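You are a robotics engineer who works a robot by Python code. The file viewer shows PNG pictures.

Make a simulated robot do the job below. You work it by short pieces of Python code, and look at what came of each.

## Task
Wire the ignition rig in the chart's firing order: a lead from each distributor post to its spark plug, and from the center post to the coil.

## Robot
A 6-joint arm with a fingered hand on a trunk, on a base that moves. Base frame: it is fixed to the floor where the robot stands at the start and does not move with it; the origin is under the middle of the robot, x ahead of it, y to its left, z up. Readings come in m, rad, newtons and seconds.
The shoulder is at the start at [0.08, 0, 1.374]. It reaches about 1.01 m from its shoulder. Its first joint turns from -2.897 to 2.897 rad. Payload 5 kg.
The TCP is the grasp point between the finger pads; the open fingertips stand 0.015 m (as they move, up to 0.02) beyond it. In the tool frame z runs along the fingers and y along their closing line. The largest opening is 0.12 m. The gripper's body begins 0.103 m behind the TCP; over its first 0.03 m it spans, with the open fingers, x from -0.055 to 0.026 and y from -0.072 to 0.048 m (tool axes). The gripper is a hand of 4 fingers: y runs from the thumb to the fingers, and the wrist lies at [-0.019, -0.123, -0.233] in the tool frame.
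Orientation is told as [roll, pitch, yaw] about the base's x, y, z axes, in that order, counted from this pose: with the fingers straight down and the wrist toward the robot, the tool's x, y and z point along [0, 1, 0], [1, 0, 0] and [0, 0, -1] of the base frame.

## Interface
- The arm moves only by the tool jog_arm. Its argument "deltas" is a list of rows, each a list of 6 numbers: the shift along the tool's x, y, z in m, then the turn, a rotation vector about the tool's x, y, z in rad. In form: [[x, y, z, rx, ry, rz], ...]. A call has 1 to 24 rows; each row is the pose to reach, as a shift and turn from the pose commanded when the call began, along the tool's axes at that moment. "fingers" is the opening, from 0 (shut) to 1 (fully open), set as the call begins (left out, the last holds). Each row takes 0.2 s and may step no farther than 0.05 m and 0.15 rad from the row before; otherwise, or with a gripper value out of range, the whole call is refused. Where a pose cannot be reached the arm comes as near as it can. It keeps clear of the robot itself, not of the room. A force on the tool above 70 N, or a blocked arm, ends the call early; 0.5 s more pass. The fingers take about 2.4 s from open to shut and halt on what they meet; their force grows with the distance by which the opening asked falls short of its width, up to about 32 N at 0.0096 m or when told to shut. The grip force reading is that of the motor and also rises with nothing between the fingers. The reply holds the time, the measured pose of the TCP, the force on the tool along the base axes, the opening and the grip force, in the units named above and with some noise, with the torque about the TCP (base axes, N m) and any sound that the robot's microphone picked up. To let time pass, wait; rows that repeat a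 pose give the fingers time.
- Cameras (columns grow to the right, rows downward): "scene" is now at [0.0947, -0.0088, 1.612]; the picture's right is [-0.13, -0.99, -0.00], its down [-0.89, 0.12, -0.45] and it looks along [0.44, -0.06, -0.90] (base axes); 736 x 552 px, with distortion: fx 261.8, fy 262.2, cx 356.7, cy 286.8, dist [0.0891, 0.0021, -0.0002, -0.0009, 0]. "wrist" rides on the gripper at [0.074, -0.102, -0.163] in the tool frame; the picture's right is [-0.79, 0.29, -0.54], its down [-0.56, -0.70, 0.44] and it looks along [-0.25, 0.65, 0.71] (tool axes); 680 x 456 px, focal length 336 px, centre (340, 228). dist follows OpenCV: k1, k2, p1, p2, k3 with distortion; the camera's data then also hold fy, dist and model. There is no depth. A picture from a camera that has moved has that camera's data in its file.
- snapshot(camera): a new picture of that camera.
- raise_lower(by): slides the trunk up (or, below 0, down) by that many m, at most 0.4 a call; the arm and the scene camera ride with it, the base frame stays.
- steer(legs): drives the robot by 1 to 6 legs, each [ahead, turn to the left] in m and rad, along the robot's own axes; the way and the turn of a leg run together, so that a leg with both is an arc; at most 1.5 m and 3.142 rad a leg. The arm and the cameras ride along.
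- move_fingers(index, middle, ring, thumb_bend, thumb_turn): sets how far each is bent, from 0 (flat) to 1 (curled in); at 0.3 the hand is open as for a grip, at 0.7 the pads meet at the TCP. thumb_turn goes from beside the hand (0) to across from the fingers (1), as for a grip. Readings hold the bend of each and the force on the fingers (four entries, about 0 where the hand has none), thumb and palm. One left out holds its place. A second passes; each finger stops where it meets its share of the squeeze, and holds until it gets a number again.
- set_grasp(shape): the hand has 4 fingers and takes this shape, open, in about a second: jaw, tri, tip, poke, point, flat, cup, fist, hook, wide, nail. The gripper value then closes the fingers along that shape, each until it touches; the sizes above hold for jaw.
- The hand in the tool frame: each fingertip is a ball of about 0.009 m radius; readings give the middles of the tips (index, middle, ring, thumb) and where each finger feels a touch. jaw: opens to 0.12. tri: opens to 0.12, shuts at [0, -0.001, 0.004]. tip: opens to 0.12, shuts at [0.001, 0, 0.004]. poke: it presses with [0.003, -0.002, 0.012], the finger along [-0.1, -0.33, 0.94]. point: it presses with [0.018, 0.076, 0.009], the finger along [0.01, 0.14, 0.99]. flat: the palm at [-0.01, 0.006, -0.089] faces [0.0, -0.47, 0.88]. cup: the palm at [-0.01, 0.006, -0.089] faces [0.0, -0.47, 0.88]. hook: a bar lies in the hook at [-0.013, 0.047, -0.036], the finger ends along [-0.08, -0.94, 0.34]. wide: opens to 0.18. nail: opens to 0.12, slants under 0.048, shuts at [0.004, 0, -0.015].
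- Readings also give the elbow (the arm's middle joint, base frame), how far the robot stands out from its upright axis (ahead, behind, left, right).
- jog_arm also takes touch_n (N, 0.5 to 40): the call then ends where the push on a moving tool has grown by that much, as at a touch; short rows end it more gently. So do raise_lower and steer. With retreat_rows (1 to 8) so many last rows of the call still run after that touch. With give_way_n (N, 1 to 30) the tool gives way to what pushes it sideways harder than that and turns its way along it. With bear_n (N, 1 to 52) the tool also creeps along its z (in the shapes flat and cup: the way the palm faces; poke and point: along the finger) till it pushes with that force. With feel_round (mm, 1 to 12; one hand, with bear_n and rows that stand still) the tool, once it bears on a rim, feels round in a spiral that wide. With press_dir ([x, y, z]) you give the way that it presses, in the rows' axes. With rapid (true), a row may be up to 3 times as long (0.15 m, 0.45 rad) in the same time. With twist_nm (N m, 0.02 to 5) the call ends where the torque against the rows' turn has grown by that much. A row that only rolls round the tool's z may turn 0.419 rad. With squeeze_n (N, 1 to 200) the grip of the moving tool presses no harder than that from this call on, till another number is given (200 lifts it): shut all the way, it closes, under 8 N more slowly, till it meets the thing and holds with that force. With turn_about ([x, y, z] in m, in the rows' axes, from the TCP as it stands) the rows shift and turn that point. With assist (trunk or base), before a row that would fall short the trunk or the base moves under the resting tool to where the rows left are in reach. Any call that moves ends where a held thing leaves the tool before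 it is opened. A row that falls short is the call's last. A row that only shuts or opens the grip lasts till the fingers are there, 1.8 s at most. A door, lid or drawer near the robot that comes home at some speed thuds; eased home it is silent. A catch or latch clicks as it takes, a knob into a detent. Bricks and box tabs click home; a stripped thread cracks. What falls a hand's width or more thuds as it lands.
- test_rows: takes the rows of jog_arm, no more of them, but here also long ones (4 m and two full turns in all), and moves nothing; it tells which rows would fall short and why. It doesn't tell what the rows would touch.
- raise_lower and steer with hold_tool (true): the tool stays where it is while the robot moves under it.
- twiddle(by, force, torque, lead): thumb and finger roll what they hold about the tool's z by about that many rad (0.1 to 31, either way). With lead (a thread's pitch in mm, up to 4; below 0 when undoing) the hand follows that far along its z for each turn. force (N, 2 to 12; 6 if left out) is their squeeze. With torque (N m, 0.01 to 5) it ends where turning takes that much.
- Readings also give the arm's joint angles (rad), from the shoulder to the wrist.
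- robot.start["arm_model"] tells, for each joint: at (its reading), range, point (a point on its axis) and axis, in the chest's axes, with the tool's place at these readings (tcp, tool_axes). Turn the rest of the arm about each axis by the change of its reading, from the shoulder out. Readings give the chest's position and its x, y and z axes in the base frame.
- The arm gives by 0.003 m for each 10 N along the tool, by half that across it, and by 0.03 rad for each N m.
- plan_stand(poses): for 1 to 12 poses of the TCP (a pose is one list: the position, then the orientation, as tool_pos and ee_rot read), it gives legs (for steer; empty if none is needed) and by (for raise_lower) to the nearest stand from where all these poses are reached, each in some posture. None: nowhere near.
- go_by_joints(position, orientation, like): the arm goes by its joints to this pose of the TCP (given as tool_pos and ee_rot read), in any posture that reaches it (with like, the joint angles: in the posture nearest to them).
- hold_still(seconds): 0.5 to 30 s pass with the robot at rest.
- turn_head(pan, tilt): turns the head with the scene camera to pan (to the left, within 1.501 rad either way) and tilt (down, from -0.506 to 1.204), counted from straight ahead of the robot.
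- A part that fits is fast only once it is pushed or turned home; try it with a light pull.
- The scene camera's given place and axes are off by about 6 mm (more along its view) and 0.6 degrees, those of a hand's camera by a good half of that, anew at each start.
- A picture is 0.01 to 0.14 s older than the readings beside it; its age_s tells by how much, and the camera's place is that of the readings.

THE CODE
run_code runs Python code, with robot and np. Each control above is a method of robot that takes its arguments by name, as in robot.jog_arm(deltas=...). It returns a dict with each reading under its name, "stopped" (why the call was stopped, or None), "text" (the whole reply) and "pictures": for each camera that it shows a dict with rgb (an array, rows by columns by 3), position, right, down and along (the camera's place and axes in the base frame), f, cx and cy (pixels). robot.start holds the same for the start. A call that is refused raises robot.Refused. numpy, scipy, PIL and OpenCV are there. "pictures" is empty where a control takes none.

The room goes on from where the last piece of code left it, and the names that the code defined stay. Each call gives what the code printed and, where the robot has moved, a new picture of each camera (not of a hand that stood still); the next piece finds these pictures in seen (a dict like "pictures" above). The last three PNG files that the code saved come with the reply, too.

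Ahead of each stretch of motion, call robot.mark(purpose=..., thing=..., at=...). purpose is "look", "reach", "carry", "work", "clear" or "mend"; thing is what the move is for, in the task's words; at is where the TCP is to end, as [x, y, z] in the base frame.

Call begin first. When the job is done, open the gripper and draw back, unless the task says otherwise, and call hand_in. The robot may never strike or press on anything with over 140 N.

Request:
begin()

```text
The code runs in /workdir/runs/start0.
t: 0.0
tool_pos: [0.3637, -0.6178, 1.1751]
ee_rot: [-0.002, 0.0, -0.001]
wrist_force: [0.0, 0.3, 0.0]
ft_torque: [0.0, 0.03, -0.01]
gripper_width: 0.1196
grasp_force: 0.1
shape: jaw
bend: [0.3, 0.3, 0.3, 0.3, 0.97]
finger forces: [0.1, 0.0, 0.1, 0.0, 0.1, 0.1]
fingertips: [[0.0081, 0.0676, 0.004], [-0.0141, 0.0687, 0.0047], [-0.036, 0.0687, -0.0002], [-0.0002, -0.07, 0.0025]]
joint angles: [1.323, 1.066, 0.0, 1.23, 0.698, -2.004, -0.925]
elbow: [0.1728, -0.3631, 1.2105]
trunk travel left (down, up): [-0.653, 0.187]
robot x, y, heading: [-0.0025, 0.0017, -0.003]
stands out: [0.455, 0.296, 0.338, 0.692]
chest position: [0.0002, -0.0, 1.3736]
chest axes: [[1.0, 0.0, -0.0001], [0.0, 1.0, 0.0002], [0.0001, -0.0002, 1.0]]
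head pan, tilt: [-0.129, 1.108]
at 0 s; pictures: scene, wrist
```

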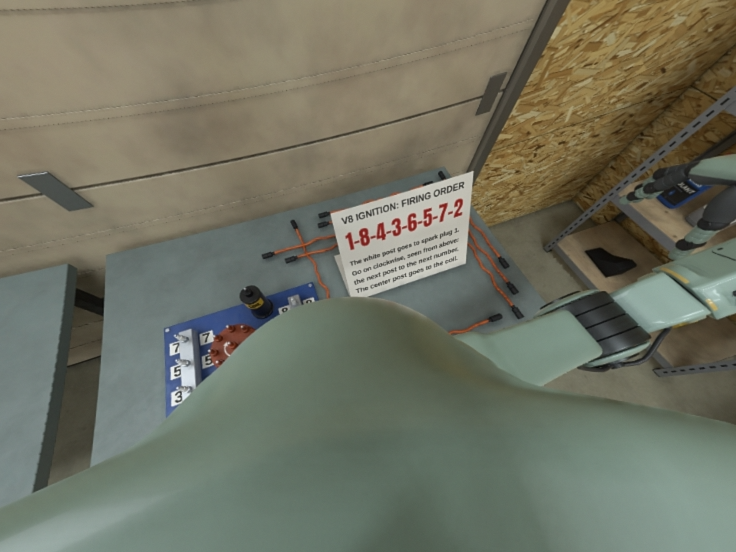

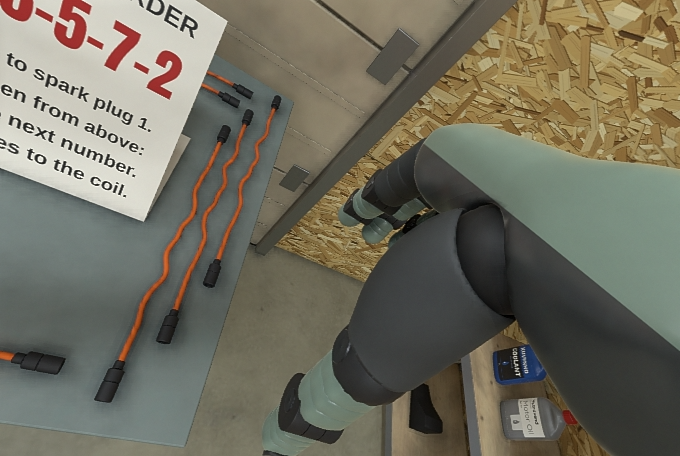

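```python
import json
for k,v in robot.start.items():
    if k=='pictures':
        for c,p in v.items():
            print(c,{kk:(vv if kk!='rgb' else vv.shape) for kk,vv in p.items()})
    else: print(k,':',v)
print([m for m in dir(robot) if not m.startswith('_')])
from PIL import Image
im=Image.fromarray(robot.start['pictures']['scene']['rgb'])
im.crop((130,150,560,430)).resize((1720,1120),Image.LANCZOS).save('a.png')
```

```text
stopped : None
text : t: 0.0
tool_pos: [0.3637, -0.6178, 1.1751]
ee_rot: [-0.002, 0.0, -0.001]
wrist_force: [0.0, 0.3, 0.0]
ft_torque: [0.0, 0.03, -0.01]
gripper_width: 0.1196
grasp_force: 0.1
shape: jaw
bend: [0.3, 0.3, 0.3, 0.3, 0.97]
finger forces: [0.1, 0.0, 0.1, 0.0, 0.1, 0.1]
fingertips: [[0.0081, 0.0676, 0.004], [-0.0141, 0.0687, 0.0047], [-0.036, 0.0687, -0.0002], [-0.0002, -0.07, 0.0025]]
joint angles: [1.323, 1.066, 0.0, 1.23, 0.698, -2.004, -0.925]
elbow: [0.1728, -0.3631, 1.2105]
trunk travel left (down, up): [-0.653, 0.187]
robot x, y, heading: [-0.0025, 0.0017, -0.003]
stands out: [0.455, 0.296, 0.338, 0.692]
chest position: [0.0002, -0.0, 1.3736]
chest axes: [[1.0, 0.0, -0.0001], [0.0, 1.0, 0.0002], [0.0001, -0.0002, 1.0]]
head pan, tilt: [-0.129, 1.108]
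t : 0.0
tool_pos : [0.3637, -0.6178, 1.1751]
ee_rot : [-0.002, 0.0, -0.001]
wrist_force : [0.0, 0.3, 0.0]
ft_torque : [0.0, 0.03, -0.01]
gripper_width : 0.1196
grasp_force : 0.1
shape : jaw
bend : [0.3, 0.3, 0.3, 0.3, 0.97]
finger forces : [0.1, 0.0, 0.1, 0.0, 0.1, 0.1]
fingertips : [[0.0081, 0.0676, 0.004], [-0.0141, 0.0687, 0.0047], [-0.036, 0.0687, -0.0002], [-0.0002, -0.07, 0.0025]]
joint angles : [1.323, 1.066, 0.0, 1.23, 0.698, -2.004, -0.925]
elbow : [0.1728, -0.3631, 1.2105]
trunk travel left (down, up) : [-0.653, 0.187]
robot x, y, heading : [-0.0025, 0.0017, -0.003]
stands out : [0.455, 0.296, 0.338, 0.692]
chest position : [0.0002, -0.0, 1.3736]
chest axes : [[1.0, 0.0, -0.0001], [0.0, 1.0, 0.0002], [0.0001, -0.0002, 1.0]]
head pan, tilt : [-0.129, 1.108]
scene {'position': array([ 0.0947, -0.0088,  1.612 ]), 'right': array([-1.292e-01, -9.916e-01, -2.000e-04]), 'down': array([-0.8875,  0.1158, -0.446 ]), 'along': array([ 0.4423, -0.0574, -0.895 ]), 'f': 261.8, 'cx': 356.7, 'cy': 286.8, 'fy': 262.2, 'dist': array([ 0.0891,  0.0021, -0.0002, -0.0009,  0.    ]), 'model': 'radial', 'age_s': 0.039, 'rgb': (552, 736, 3)}
wrist {'position': array([ 0.2621, -0.5418,  1.3388]), 'right': array([ 0.2889, -0.7884,  0.5431]), 'down': array([-0.6991, -0.5613, -0.443 ]), 'along': array([ 0.654 , -0.2517, -0.7134]), 'f': 335.6, 'cx': 340.0, 'cy': 228.0, 'age_s': 0.02, 'rgb': (456, 680, 3)}
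arm_model : {'at': [1.32331, 1.06657, 0.0, 1.23046, 0.69831, -2.00434, -0.92537], 'range': [[-2.86234, 2.86234], [-1.15192, 2.16421], [0.0, 0.0], [0.03491, 2.56563], [-2.86234, 2.86234], [-2.00713, 2.00713], [-3.00197, 3.00197]], 'point': [[0.0799, 0.0004, 0.1051], [0.0799, 0.0003, 0.0001], [0.1061, -0.1034, -0.0589], [0.1718, -0.3634, -0.1626], [0.198, -0.4672, -0.1193], [0.2404, -0.6347, 0.0342], [0.2825, -0.6347, -0.0217]], 'axis': [[0.0001, -0.0002, -1.0], [-0.9695, -0.2449, 0.0], [0.0, 0.0, 0.0], [-0.9695, -0.2449, 0.0], [0.1831, -0.7247, 0.6643], [-0.638, -0.6017, -0.4805], [0.6018, -0.0003, -0.7986]], 'slides': [False, False, False, False, False, False, False], 'tcp': [0.3633, -0.6153, -0.1988], 'tool_axes': [[0.0001, 1.0, -0.0004], [1.0, -0.0001, 0.0], [0.0, -0.0004, -1.0]]}
['Refused', 'start']
at 0 s; pictures: a.png
```

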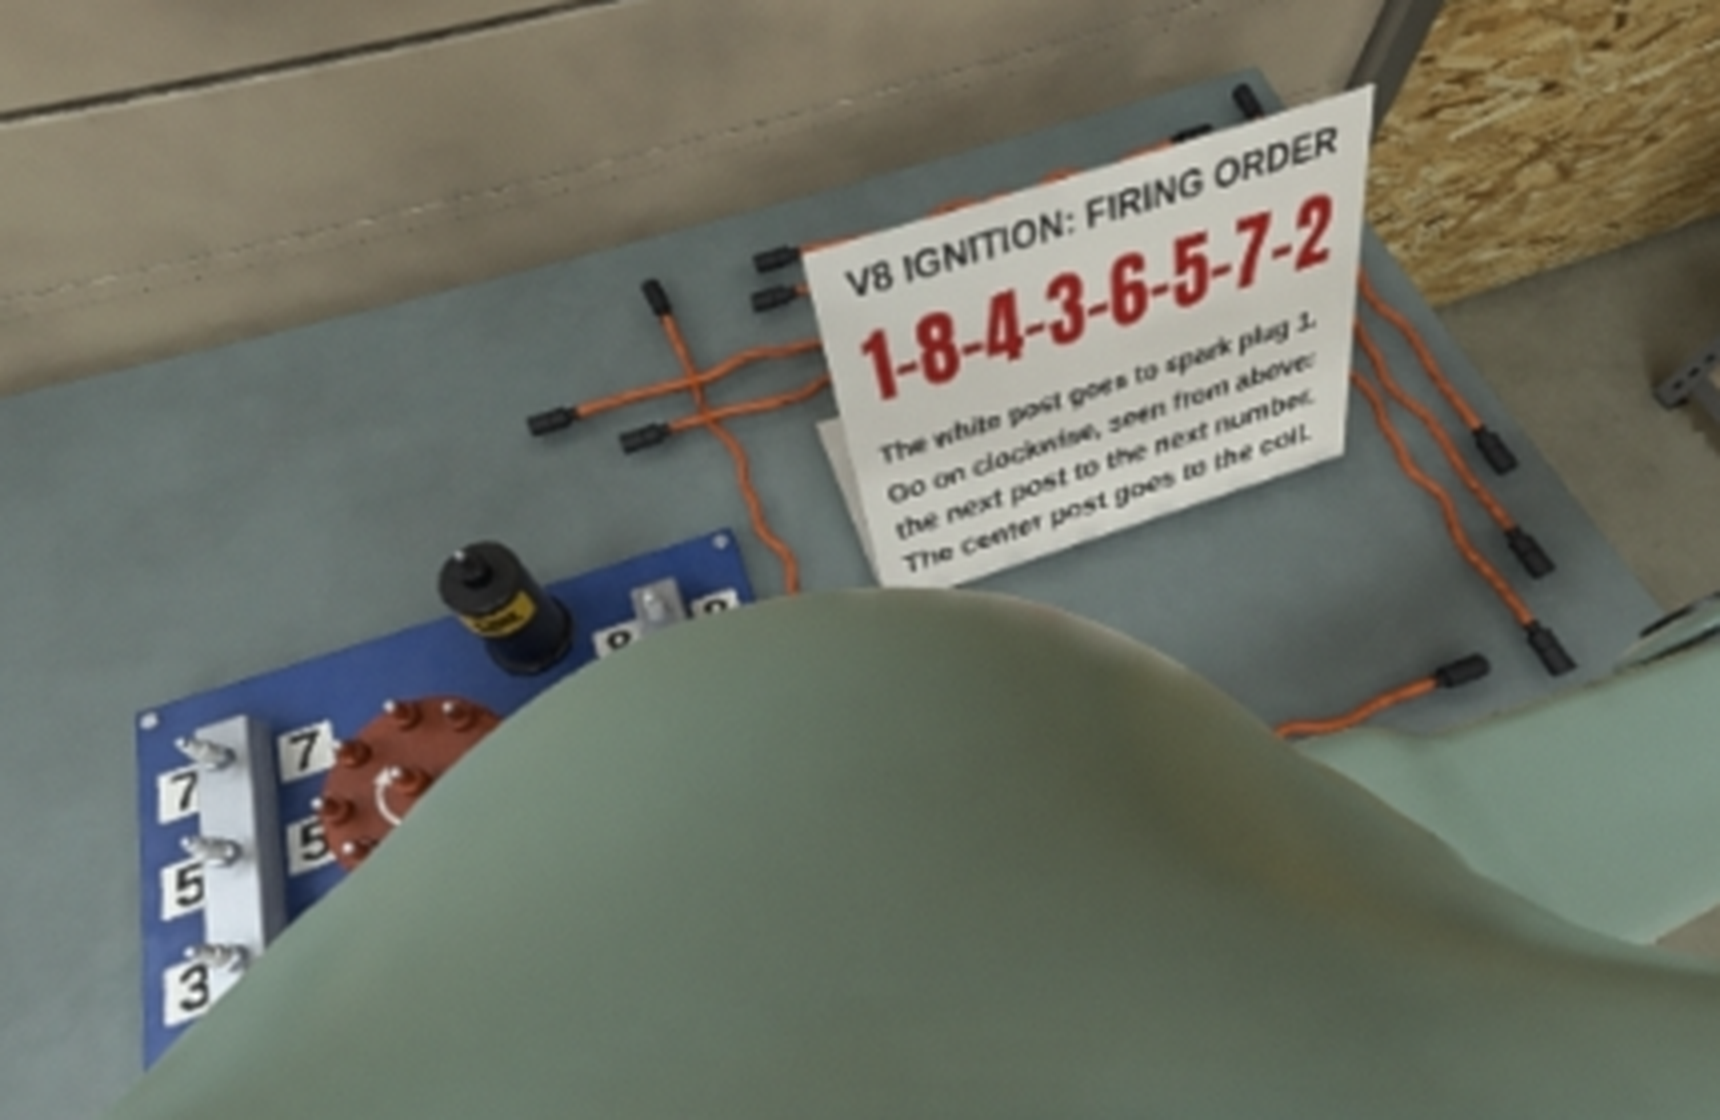

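```python
import cv2, numpy as np
from scipy.spatial.transform import Rotation as Rot
np.set_printoptions(precision=4,suppress=True,linewidth=160)
def Kof(p):
    return np.array([[p['f'],0,p['cx']],[0,p.get('fy',p['f']),p['cy']],[0,0,1.]]), np.array(p.get('dist',np.zeros(5)),float)
def Rc(p):
    R=np.array([p['right'],p['down'],p['along']]).T
    u,s,vt=np.linalg.svd(R); return u@vt
def ray(p,uv):
    K,d=Kof(p)
    n=cv2.undistortPointsIter(np.array([[uv]],float),K,d,None,None,(3,50,1e-9))[0,0]
    v=Rc(p)@np.array([n[0],n[1],1.]); return np.array(p['position'],float),v/np.linalg.norm(v)
def proj(p,X):
    K,d=Kof(p); X=np.atleast_2d(X).astype(float)
    Xc=(X-p['position'])@Rc(p)
    return cv2.projectPoints(Xc,np.zeros(3),np.zeros(3),K,d)[0].reshape(-1,2)
def onz(p,uv,z):
    o,v=ray(p,uv); return o+v*(z-o[2])/v[2]
def tri(obs):
    A=np.zeros((3,3));b=np.zeros(3)
    rs=[ray(p,uv) for p,uv in obs]
    for o,v in rs:
        M=np.eye(3)-np.outer(v,v);A+=M;b+=M@o
    X=np.linalg.solve(A,b)
    return X,[round(float(np.linalg.norm(np.cross(X-o,v))),4) for o,v in rs]
S0=robot.start['pictures']['scene'];W0=robot.start['pictures']['wrist']
for a,b in [((504.5,263),(213,273)),((512.5,288.5),(168,327)),((517.5,312.5),(110,382)),((495.5,317.5),(42,363)),((473,171.5),(228,22)),((466,263.5),(144,221)),((441.5,175),(276,102)),((443,167),(293,102))]:
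    print(tri([(S0,a),(W0,b)]))
def crop(p,box,s=4,name='a.png',grid=None):
    im=Image.fromarray(p['rgb'] if isinstance(p,dict) else p).crop(box)
    im=im.resize((int(im.width*s),int(im.height*s)),Image.LANCZOS); 
    if name: im.save(name)
    return im
crop(W0,(0,60,340,456),3,'a.png')
```

```text
(array([ 0.4925, -0.5559,  0.8473]), [0.0035, 0.0035])
(array([ 0.3985, -0.5467,  0.8459]), [0.0047, 0.0047])
(array([ 0.3185, -0.5286,  0.8485]), [0.0051, 0.0051])
(array([ 0.3097, -0.4605,  0.8477]), [0.0063, 0.0063])
(array([ 0.6555, -0.4006,  1.0925]), [0.0017, 0.0017])
(array([ 0.5086, -0.4344,  0.8444]), [0.0041, 0.0041])
(array([ 0.9213, -0.4592,  0.8459]), [0.004, 0.004])
(array([ 0.9814, -0.4856,  0.8313]), [0.0034, 0.0034])
at 0 s; pictures: a.png
```

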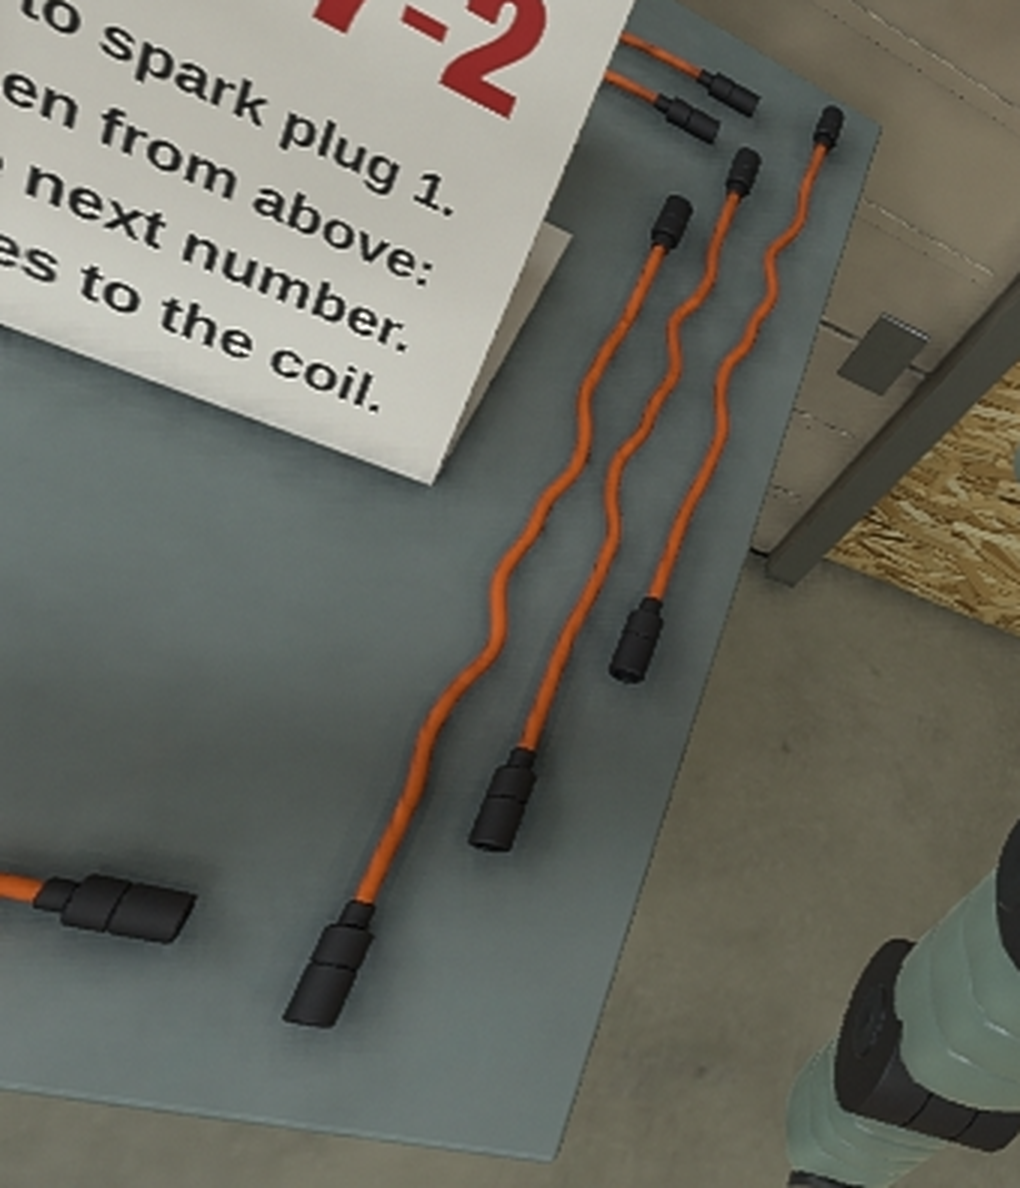

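```python
from PIL import ImageDraw
def ortho(p,z,xr=(0.15,1.1),yr=(-0.7,0.7),res=0.001,name='a.png',grid=0.1):
    xs=np.arange(xr[1],xr[0],-res); ys=np.arange(yr[1],yr[0],-res)
    X,Y=np.meshgrid(xs,ys,indexing='ij')
    P=np.stack([X.ravel(),Y.ravel(),np.full(X.size,z)],1)
    K,d=Kof(p); Xc=(P-p['position'])@Rc(p)
    n=Xc[:,:2]/Xc[:,2:]; r2=(n**2).sum(1)
    k=1+d[0]*r2+d[1]*r2**2
    xd=n[:,0]*k+2*d[2]*n[:,0]*n[:,1]+d[3]*(r2+2*n[:,0]**2); yd=n[:,1]*k+d[2]*(r2+2*n[:,1]**2)+2*d[3]*n[:,0]*n[:,1]
    u=K[0,0]*xd+K[0,2]; v=K[1,1]*yd+K[1,2]; u[Xc[:,2]<=0.01]=-10
    img=cv2.remap(p['rgb'],u.reshape(X.shape).astype('f4'),v.reshape(X.shape).astype('f4'),cv2.INTER_CUBIC)
    im=Image.fromarray(img); D=ImageDraw.Draw(im,'RGBA')
    if grid:
        for x in np.arange(np.ceil(xr[0]/grid)*grid,xr[1],grid):
            r=(xr[1]-x)/res; D.line([(0,r),(im.width,r)],fill=(255,255,0,70)); D.text((2,r),'%.2f'%x,fill=(255,255,0))
        for y in np.arange(np.ceil(yr[0]/grid)*grid,yr[1],grid):
            c=(yr[1]-y)/res; D.line([(c,0),(c,im.height)],fill=(255,255,0,70)); D.text((c,2),'%.2f'%y,fill=(255,255,0))
    if name: im.save(name)
    return im
ortho(S0,0.84,name='a.png'); ortho(W0,0.84,name='b.png')
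```

```text
at 0 s; pictures: a.png, b.png
```

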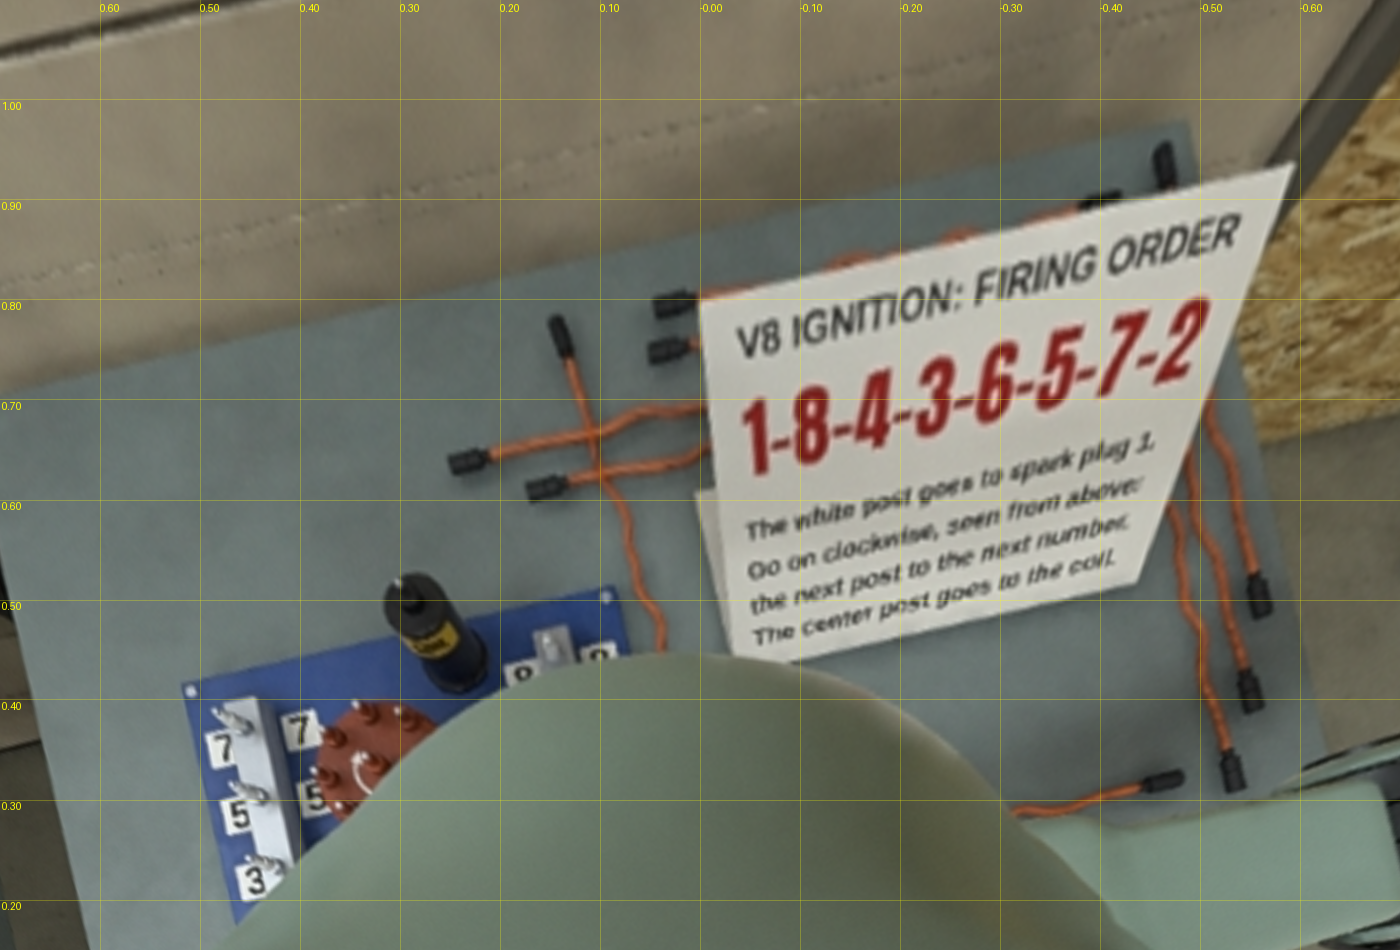

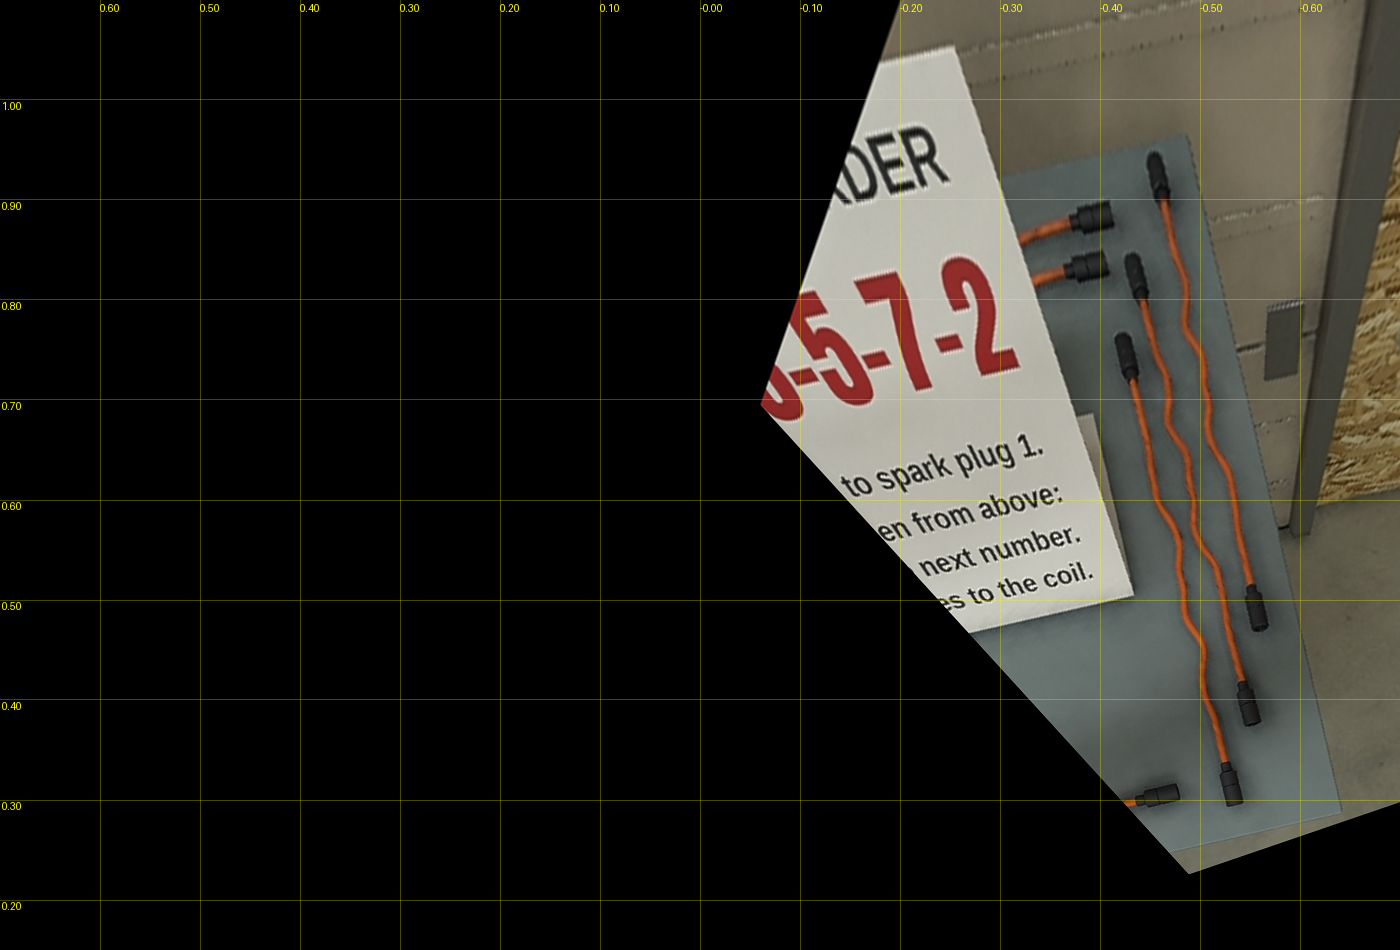

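```python
AM=robot.start['arm_model']
JI=[0,1,3,4,5,6]
Q0=np.array(AM['at'])[JI]; QR=np.array(AM['range'])[JI]; PT=np.array(AM['point'])[JI]; AX=np.array(AM['axis'])[JI]
AX=AX/np.linalg.norm(AX,axis=1)[:,None]
TCP0=np.array(AM['tcp']); RT0=np.array(AM['tool_axes']).T
u_,s_,vt_=np.linalg.svd(RT0);RT0=u_@vt_
R0=np.array([[0,1,0],[1,0,0],[0,0,-1.]]).T
def rv(v): return cv2.Rodrigues(np.asarray(v,float))[0]
def logR(R): return Rot.from_matrix(R).as_rotvec()
def Rz(a): return rv([0,0,a])
def rpy2R(e): return Rot.from_euler('xyz',e).as_matrix()@R0
def R2rpy(R): return Rot.from_matrix(R@R0.T).as_euler('xyz')
def fk(q):
    R=np.eye(3);t=np.zeros(3);pts=[];axs=[]
    for i in range(6):
        pts.append(R@PT[i]+t);axs.append(R@AX[i])
        Ri=rv(AX[i]*(q[i]-Q0[i])); t=R@(PT[i]-Ri@PT[i])+t; R=R@Ri
    return R@TCP0+t,R@RT0,np.array(pts),np.array(axs)
WT=RT0.T@(PT[4]-TCP0); print('wrist in tool',WT, 'flange axis',RT0.T@AX[5])
for q in [np.zeros(6)]:
    p,R,pts,axs=fk(q);print(p);print(R);print(pts);print(axs)
# check of the orientation convention against the wrist camera
print(rpy2R(robot.start['ee_rot']).T@Rc(W0), rpy2R(robot.start['ee_rot']).T@(W0['position']-robot.start['tool_pos']))
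print(onz(W0,(184.5,446.5),0.84),onz(W0,(0,422),0.84),onz(W0,(293,102),0.84))
for uv in [(443,167),(106,257),(90,465),(164,327),(312,282)]: print(onz(S0,uv,0.84))
```

```text
wrist in tool [-0.0195 -0.1229 -0.233 ] flange axis [0.0001 0.6018 0.7986]
[ 0.0379  0.0196 -1.0069]
[[ 0.0001  0.7987 -0.6017]
 [ 1.     -0.0002 -0.0001]
 [-0.0002 -0.6017 -0.7987]]
[[ 0.0799  0.0004  0.1051]
 [ 0.08    0.0003  0.0001]
 [ 0.1187  0.0003 -0.407 ]
 [ 0.08    0.0002 -0.5157]
 [ 0.08    0.0002 -0.7469]
 [ 0.0799  0.0002 -0.8168]]
[[ 0.0001 -0.0002 -1.    ]
 [-0.0001 -1.      0.0002]
 [-0.0001 -1.      0.0002]
 [ 0.0002 -0.0002 -1.    ]
 [-0.     -1.      0.0002]
 [ 0.0002 -0.0001 -1.    ]]
[[-0.7892 -0.5611 -0.2496]
 [ 0.2897 -0.6986  0.6543]
 [-0.5415  0.4441  0.7139]] [ 0.0756 -0.1017 -0.1639]
[ 0.288 -0.642  0.84 ] [ 0.2481 -0.4687  0.84  ] [ 0.9634 -0.4862  0.84  ]
[ 0.9765 -0.4827  0.84  ]
[0.6876 0.7319 0.84  ]
[0.1066 0.5999 0.84  ]
[0.4188 0.5185 0.84  ]
[0.513  0.0863 0.84  ]
at 0 s; pictures: none, as the robot has not moved
```

```python
def Ry(a): return rv([0,a,0])
RZERO=fk(np.zeros(6))[1]
LU=np.hypot(0.0387,0.4071);AU=np.arctan2(0.0387,0.4071);LF=np.hypot(0.0387,0.3399);AF=np.arctan2(-0.0387,0.3399)
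def wrap(a): return (a+np.pi)%(2*np.pi)-np.pi
def ik_all(p,R,margin=0.0):
    "chest frame; all branches in range"
    w=p+R@WT-np.array([0.08,0,0]); out=[]
    for flip in (0,1):
        q1=wrap(-np.arctan2(w[1],w[0])+flip*np.pi); r=np.hypot(w[0],w[1])*(1-2*flip); d=-w[2]
        D=np.hypot(r,d); c=(D*D-LU*LU-LF*LF)/(2*LU*LF)
        if abs(c)>1: continue
        e=np.arccos(c); q4=e+AU-AF
        q2=np.arctan2(r,d)-np.arctan2(LF*np.sin(e),LU+LF*np.cos(e))-AU
        M=(Rz(-q1)@Ry(-(q2+q4))).T@R@RZERO.T
        b=np.arccos(np.clip(M[2,2],-1,1)); a=np.arctan2(M[1,2],M[0,2]); g=np.arctan2(M[2,1],-M[2,0])
        for (aa,bb,gg) in ((a,b,g),(a+np.pi,-b,g+np.pi)):
            q=np.array([q1,q2,q4,wrap(-aa),-bb,wrap(-gg)])
            if np.all(q>=QR[:,0]+margin) and np.all(q<=QR[:,1]-margin): out.append(q)
    return out
print(Q0, ik_all(TCP0,RT0))
TH=np.radians(12.6); RTb=Rz(TH)   # table axes in the base frame
def T2B(p): return RTb@np.array(p,float)
def B2T(p): return RTb.T@np.array(p,float)
def to_chest(p,R,st):
    "st = x,y,heading,chest z"
    Rb=Rz(st[2]); return Rb.T@(p-np.array([st[0],st[1],st[3]])),Rb.T@R
def R_pick(mdir,a):
    "boot lies with its mouth along heading mdir; a = lean"
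    m=np.array([np.cos(mdir),np.sin(mdir),0]);dn=np.array([0,0,-1.])
    z=np.cos(a)*dn+np.sin(a)*m; x=np.cos(a)*m-np.sin(a)*dn
    return np.array([x,np.cross(z,x),z]).T
def R_ins(h,a):
    "mouth down, fingers point along heading h"
    f=np.array([np.cos(h),np.sin(h),0]);dn=np.array([0,0,-1.])
    z=np.cos(a)*f+np.sin(a)*dn; x=np.cos(a)*dn-np.sin(a)*f
    return np.array([x,np.cross(z,x),z]).T
a=np.radians(30)
for su,sv,sz in [(-0.25,0.03,1.374),(-0.25,0.03,1.5),(-0.1,0.1,1.5)]:
    b=T2B([su,sv,0]);st=(b[0],b[1],TH,sz);print('stand',su,sv,sz)
    for nm,P in [('dist',(0.33,0.19,0.95)),('p7',(0.46,0.35,0.93)),('p1',(0.23,0.35,0.93)),('p8',(0.46,0.04,0.93)),('p2',(0.23,0.04,0.93))]:
        print(nm,[h for h in range(-180,180,15) if [q for q in ik_all(*to_chest(T2B(P),R_ins(TH+np.radians(h),a),st),0.05) if abs(q[0])<1.8]])
    for nm,P in [('pick near',(0.2,-0.1,0.85)),('pick left',(0.35,0.5,0.85)),('pick far',(0.67,0.05,0.85)),('pick right',(0.25,-0.58,0.85))]:
        print(nm,[h for h in range(-180,180,15) if [q for q in ik_all(*to_chest(T2B(P),R_pick(TH+np.radians(h),a),st),0.05) if abs(q[0])<1.8]])
```

```text
[ 1.3233  1.0666  1.2305  0.6983 -2.0043 -0.9254] [array([ 1.3233,  1.0662,  1.2321,  0.6985, -2.0053, -0.9247]), array([ 1.3233,  1.0662,  1.2321, -2.4431,  2.0053,  2.2169])]
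stand -0.25 0.03 1.374
dist [-105, -90, -75, -60, -45, -30, -15, 0, 15, 30, 45]
p7 [-75, -60, -45, -30, -15, 0, 15, 30, 45, 60]
p1 [-75, -60, -45, -30, -15, 0, 15, 30, 45, 60, 75]
p8 [-120, -105, -90, -75, -60, -45, -30, -15, 0, 15, 30, 45]
p2 [-105, -90, -75, -60, -45, -30, -15, 0, 15, 30]
pick near [-30, -15, 0, 15, 30, 45, 60, 75, 90, 105]
pick left [15, 30, 45, 60, 75, 90, 105, 120, 135, 150]
pick far [30, 45, 60]
pick right [-60, -45, -30, -15, 0, 15, 30, 45]
stand -0.25 0.03 1.5
dist [-120, -105, -90, -75, -60, -45, -30, -15, 0, 15, 30, 45, 60]
p7 [-60, -45, -30, -15, 0, 15, 30, 45]
p1 [-90, -75, -60, -45, -30, -15, 0, 15, 30, 45, 60, 75, 90]
p8 [-105, -90, -75, -60, -45, -30, -15, 0, 15, 30]
p2 [-120, -105, -90, -75, -60, -45, -30, -15, 0, 15, 30]
pick near [-60, -45, -30, -15, 0, 15, 30, 45, 60, 75, 90, 105, 120, 135, 150]
pick left [45, 60, 75, 90, 105, 120]
pick far []
pick right [-45, -30, -15, 0, 15]
stand -0.1 0.1 1.5
dist [-105, -90, -75, -60, -45, -30, -15, 0, 15, 30, 45]
p7 [-90, -75, -60, -45, -30, -15, 0, 15, 30, 45, 60, 75, 90]
p1 [-75, -60, -45, -30, -15, 0, 15, 30, 45, 60, 75]
p8 [-150, -135, -120, -105, -90, -75, -60, -45, -30, -15, 0, 15, 30]
p2 [-105, -90, -75, -60, -45, -30, -15, 0]
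pick near [-60, -45, -30, -15, 0, 15, 30, 45, 60, 75, 90, 105]
pick left [-180, 0, 15, 30, 45, 60, 75, 90, 105, 120, 135, 150, 165]
pick far [0, 15, 30, 45, 60, 75]
pick right [-60, -45, -30, -15, 0]
at 0 s; pictures: none, as the robot has not moved
```

```python
LOG=[]
def show(r,keys=('t','tool_pos','ee_rot','wrist_force','ft_torque','gripper_width','grasp_force','joint angles','robot x, y, heading','chest position','stopped')):
    print({k:r.get(k) for k in keys})
robot.mark(purpose='look',thing='ignition rig',at=[0.24,-0.55,1.175])
r=robot.steer(legs=[[-0.25,0.22]]);print(r['text'])
r=robot.turn_head(pan=0.1,tilt=1.0);print(r['text'])
last=r
```

```text
t: 1.8
tool_pos: [0.2401, -0.549, 1.1743]
ee_rot: [0.0, -0.002, 0.218]
wrist_force: [-0.2, -0.3, 0.6]
ft_torque: [-0.04, -0.01, 0.02]
gripper_width: 0.1199
grasp_force: 0.1
shape: jaw
bend: [0.3, 0.3, 0.3, 0.3, 0.97]
finger forces: [0.0, 0.0, 0.0, 0.1, 0.0, 0.0]
fingertips: [[0.0081, 0.0676, 0.004], [-0.0141, 0.0687, 0.0047], [-0.036, 0.0687, -0.0002], [-0.0002, -0.07, 0.0025]]
joint angles: [1.323, 1.066, 0.0, 1.232, 0.7, -2.005, -0.925]
elbow: [-0.0013, -0.3458, 1.212]
trunk travel left (down, up): [-0.653, 0.187]
robot x, y, heading: [-0.2466, -0.0306, 0.22]
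stands out: [0.453, 0.296, 0.338, 0.692]
chest position: [-0.2494, -0.0266, 1.3735]
chest axes: [[0.9761, 0.2172, 0.0018], [-0.2172, 0.9761, -0.0001], [-0.0018, -0.0003, 1.0]]
head pan, tilt: [-0.129, 1.108]
t: 2.9
tool_pos: [0.2417, -0.5497, 1.1749]
ee_rot: [0.0, 0.0, 0.218]
wrist_force: [0.8, -0.6, 0.5]
ft_torque: [-0.01, 0.0, 0.03]
gripper_width: 0.1199
grasp_force: 0.0
shape: jaw
bend: [0.3, 0.3, 0.3, 0.3, 0.97]
finger forces: [0.0, 0.1, 0.1, 0.1, 0.0, 0.0]
fingertips: [[0.0081, 0.0676, 0.004], [-0.0141, 0.0687, 0.0047], [-0.036, 0.0687, -0.0002], [-0.0002, -0.07, 0.0025]]
joint angles: [1.323, 1.066, 0.0, 1.232, 0.698, -2.005, -0.925]
elbow: [-0.0013, -0.3458, 1.212]
trunk travel left (down, up): [-0.653, 0.187]
robot x, y, heading: [-0.2466, -0.0306, 0.22]
stands out: [0.455, 0.296, 0.338, 0.692]
chest position: [-0.2469, -0.0263, 1.373]
chest axes: [[0.9761, 0.2172, -0.0001], [-0.2172, 0.9761, 0.0002], [0.0001, -0.0002, 1.0]]
head pan, tilt: [0.098, 1.0]
at 3 s; pictures: scene, wrist
```

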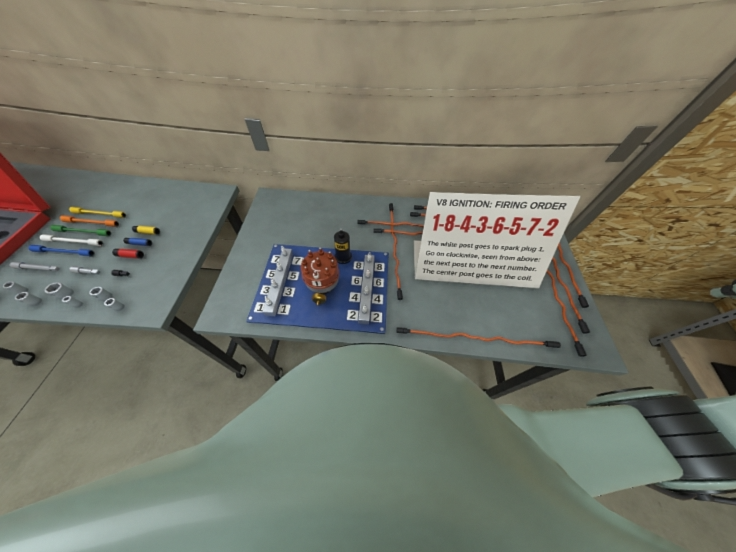

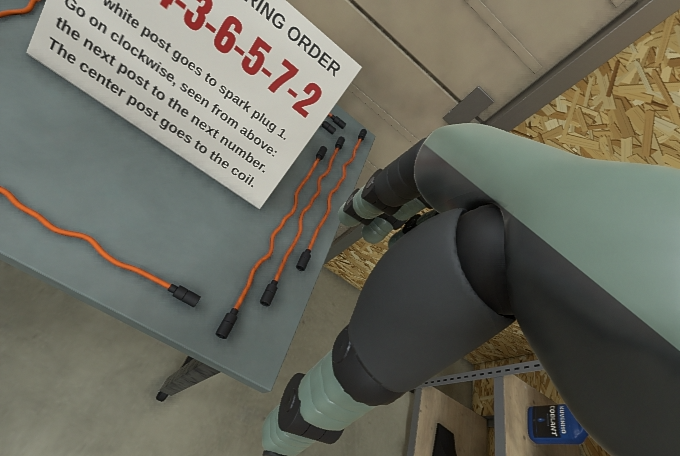

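```python
def snap(cam,n=1):
    ps=[robot.snapshot(camera=cam)['pictures'][cam] for _ in range(n)]
    p=dict(ps[-1]); p['rgb']=np.mean([q['rgb'].astype(float) for q in ps],0).round().astype('u1')
    for k in ('position','right','down','along'): p[k]=np.mean([q[k] for q in ps],0)
    p['sd']=np.std([np.r_[q['position'],q['along']] for q in ps],0)
    return p
S1=snap('scene',5);W1=snap('wrist',3)
print({k:v for k,v in S1.items() if k!='rgb'});print({k:v for k,v in W1.items() if k!='rgb'})
crop(S1,(235,195,435,345),8,'a.png')
def toT(p):
    q=dict(p)
    for k in ('position','right','down','along'): q[k]=B2T(p[k])
    return q
ortho(toT(S1),0.84,xr=(0.05,0.95),yr=(-0.75,0.65),name='b.png')
```

```text
{'position': array([-0.1487,  0.0018,  1.6195]), 'right': array([ 0.312 , -0.9501, -0.0002]), 'down': array([-0.7993, -0.2624, -0.5406]), 'along': array([ 0.5135,  0.1688, -0.8413]), 'f': 261.8, 'cx': 356.7, 'cy': 286.8, 'fy': 262.2, 'dist': array([ 0.0891,  0.0021, -0.0002, -0.0009,  0.    ]), 'model': 'radial', 'age_s': 0.017, 'sd': array([0., 0., 0., 0., 0., 0.])}
{'position': array([ 0.1253, -0.4988,  1.3382]), 'right': array([ 0.4541, -0.7075,  0.5415]), 'down': array([-0.5616, -0.6991, -0.4424]), 'along': array([ 0.6916, -0.1031, -0.7148]), 'f': 335.6, 'cx': 340.0, 'cy': 228.0, 'age_s': 0.031, 'sd': array([0., 0., 0., 0., 0., 0.])}
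at 3 s; pictures: a.png, b.png
```

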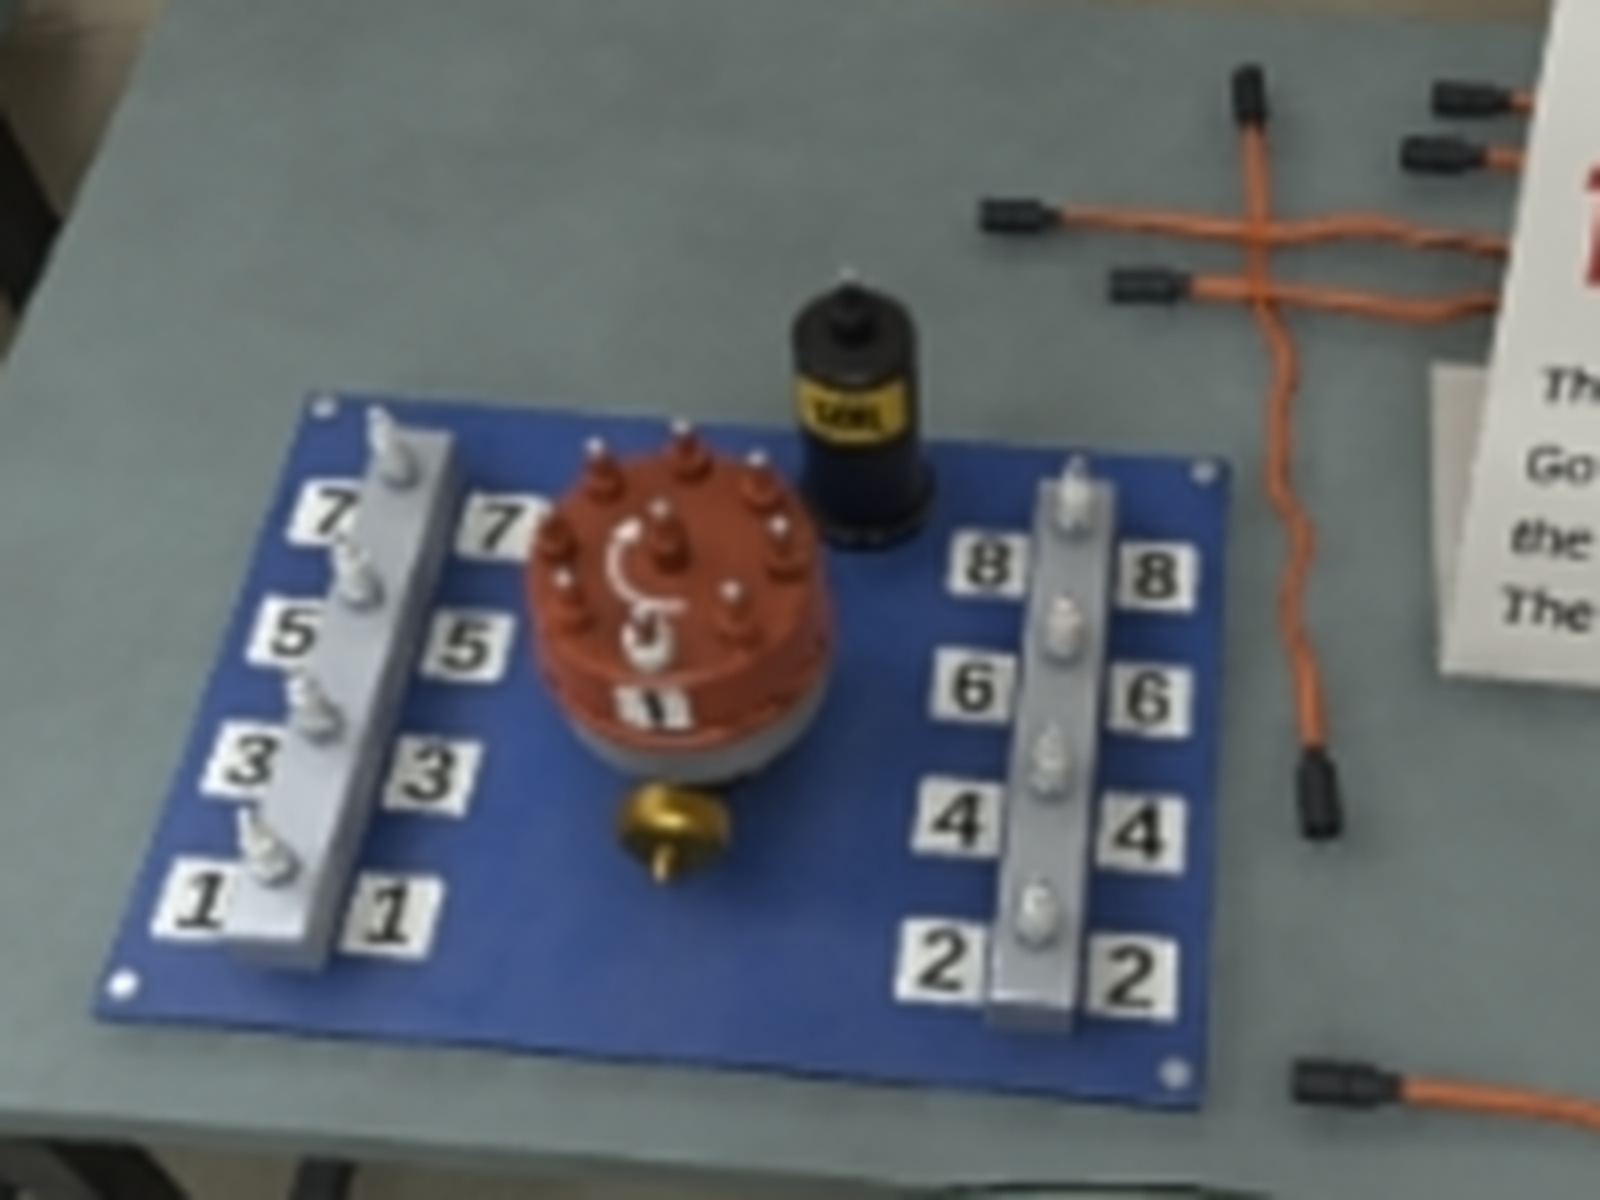

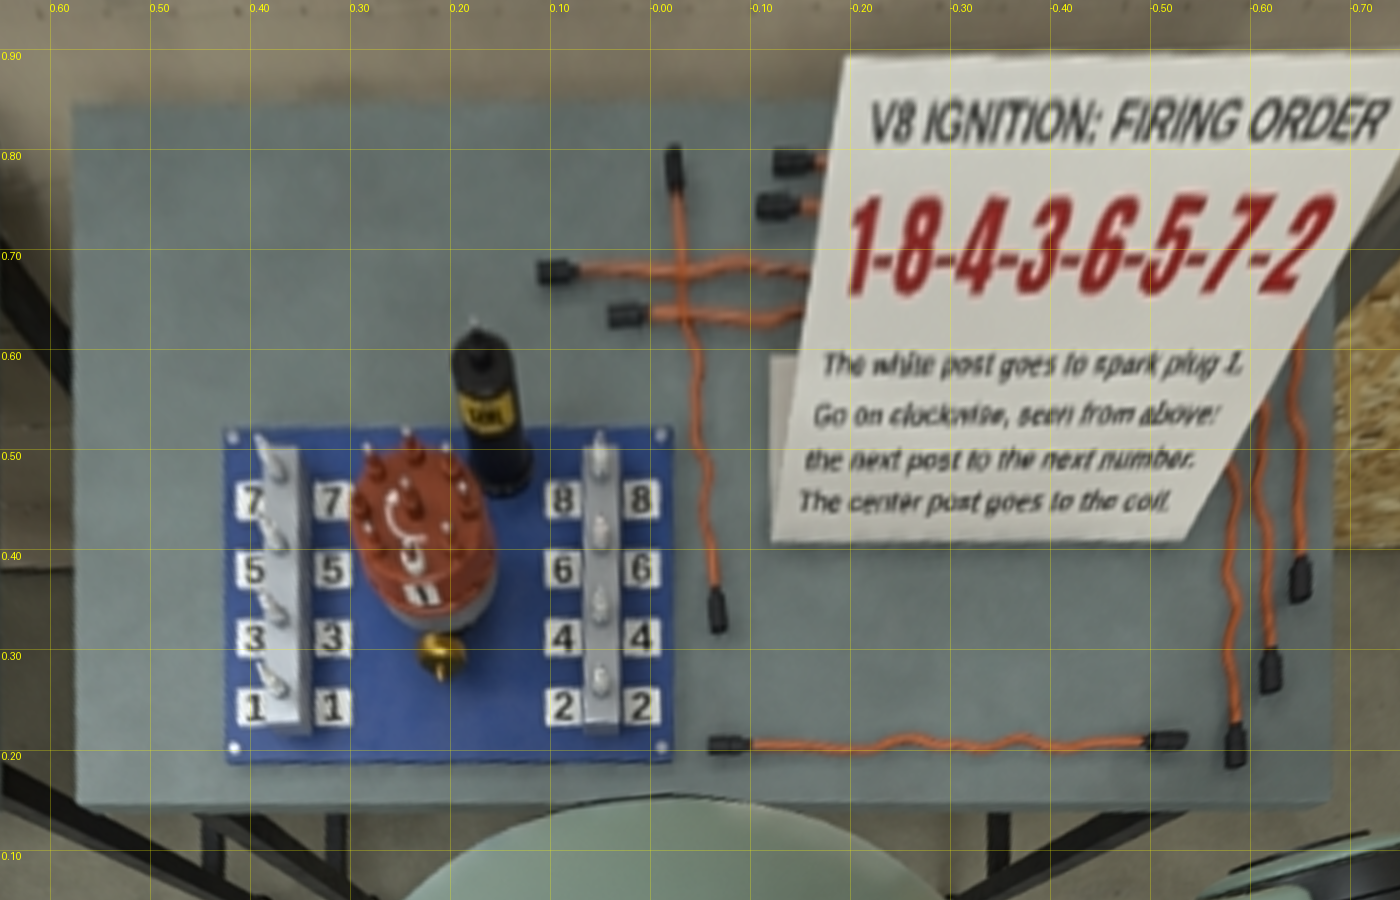

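```python
robot.mark(purpose='reach',thing='lead boot',at=[0.24,-0.55,1.175])
r=robot.set_grasp(shape='tip');print(r['text']);last=r
S=snap('scene',1);crop(S,(560,220,736,520),4,'a.png')
```

```text
t: 3.8
tool_pos: [0.2415, -0.5498, 1.1751]
ee_rot: [0.0, 0.0, 0.218]
wrist_force: [-0.3, -0.4, 0.5]
ft_torque: [0.01, 0.01, 0.0]
gripper_width: 0.1129
grasp_force: 0.0
shape: tip
bend: [0.31, 0.91, 0.94, 0.3, 0.97]
finger forces: [0.0, 0.1, 0.1, 0.0, 0.0, 0.1]
fingertips: [[0.0003, 0.0678, 0.0023], [-0.0118, -0.0036, -0.0518], [-0.0331, -0.0074, -0.0635], [-0.0001, -0.0696, 0.0023]]
joint angles: [1.323, 1.066, 0.0, 1.232, 0.698, -2.005, -0.923]
elbow: [-0.0013, -0.3458, 1.212]
trunk travel left (down, up): [-0.653, 0.187]
robot x, y, heading: [-0.2466, -0.0305, 0.22]
stands out: [0.443, 0.296, 0.338, 0.692]
chest position: [-0.2471, -0.0264, 1.373]
chest axes: [[0.9761, 0.2172, 0.0001], [-0.2172, 0.9761, 0.0002], [0.0, -0.0002, 1.0]]
head pan, tilt: [0.098, 1.0]
at 5 s; pictures: scene, wrist, a.png
```

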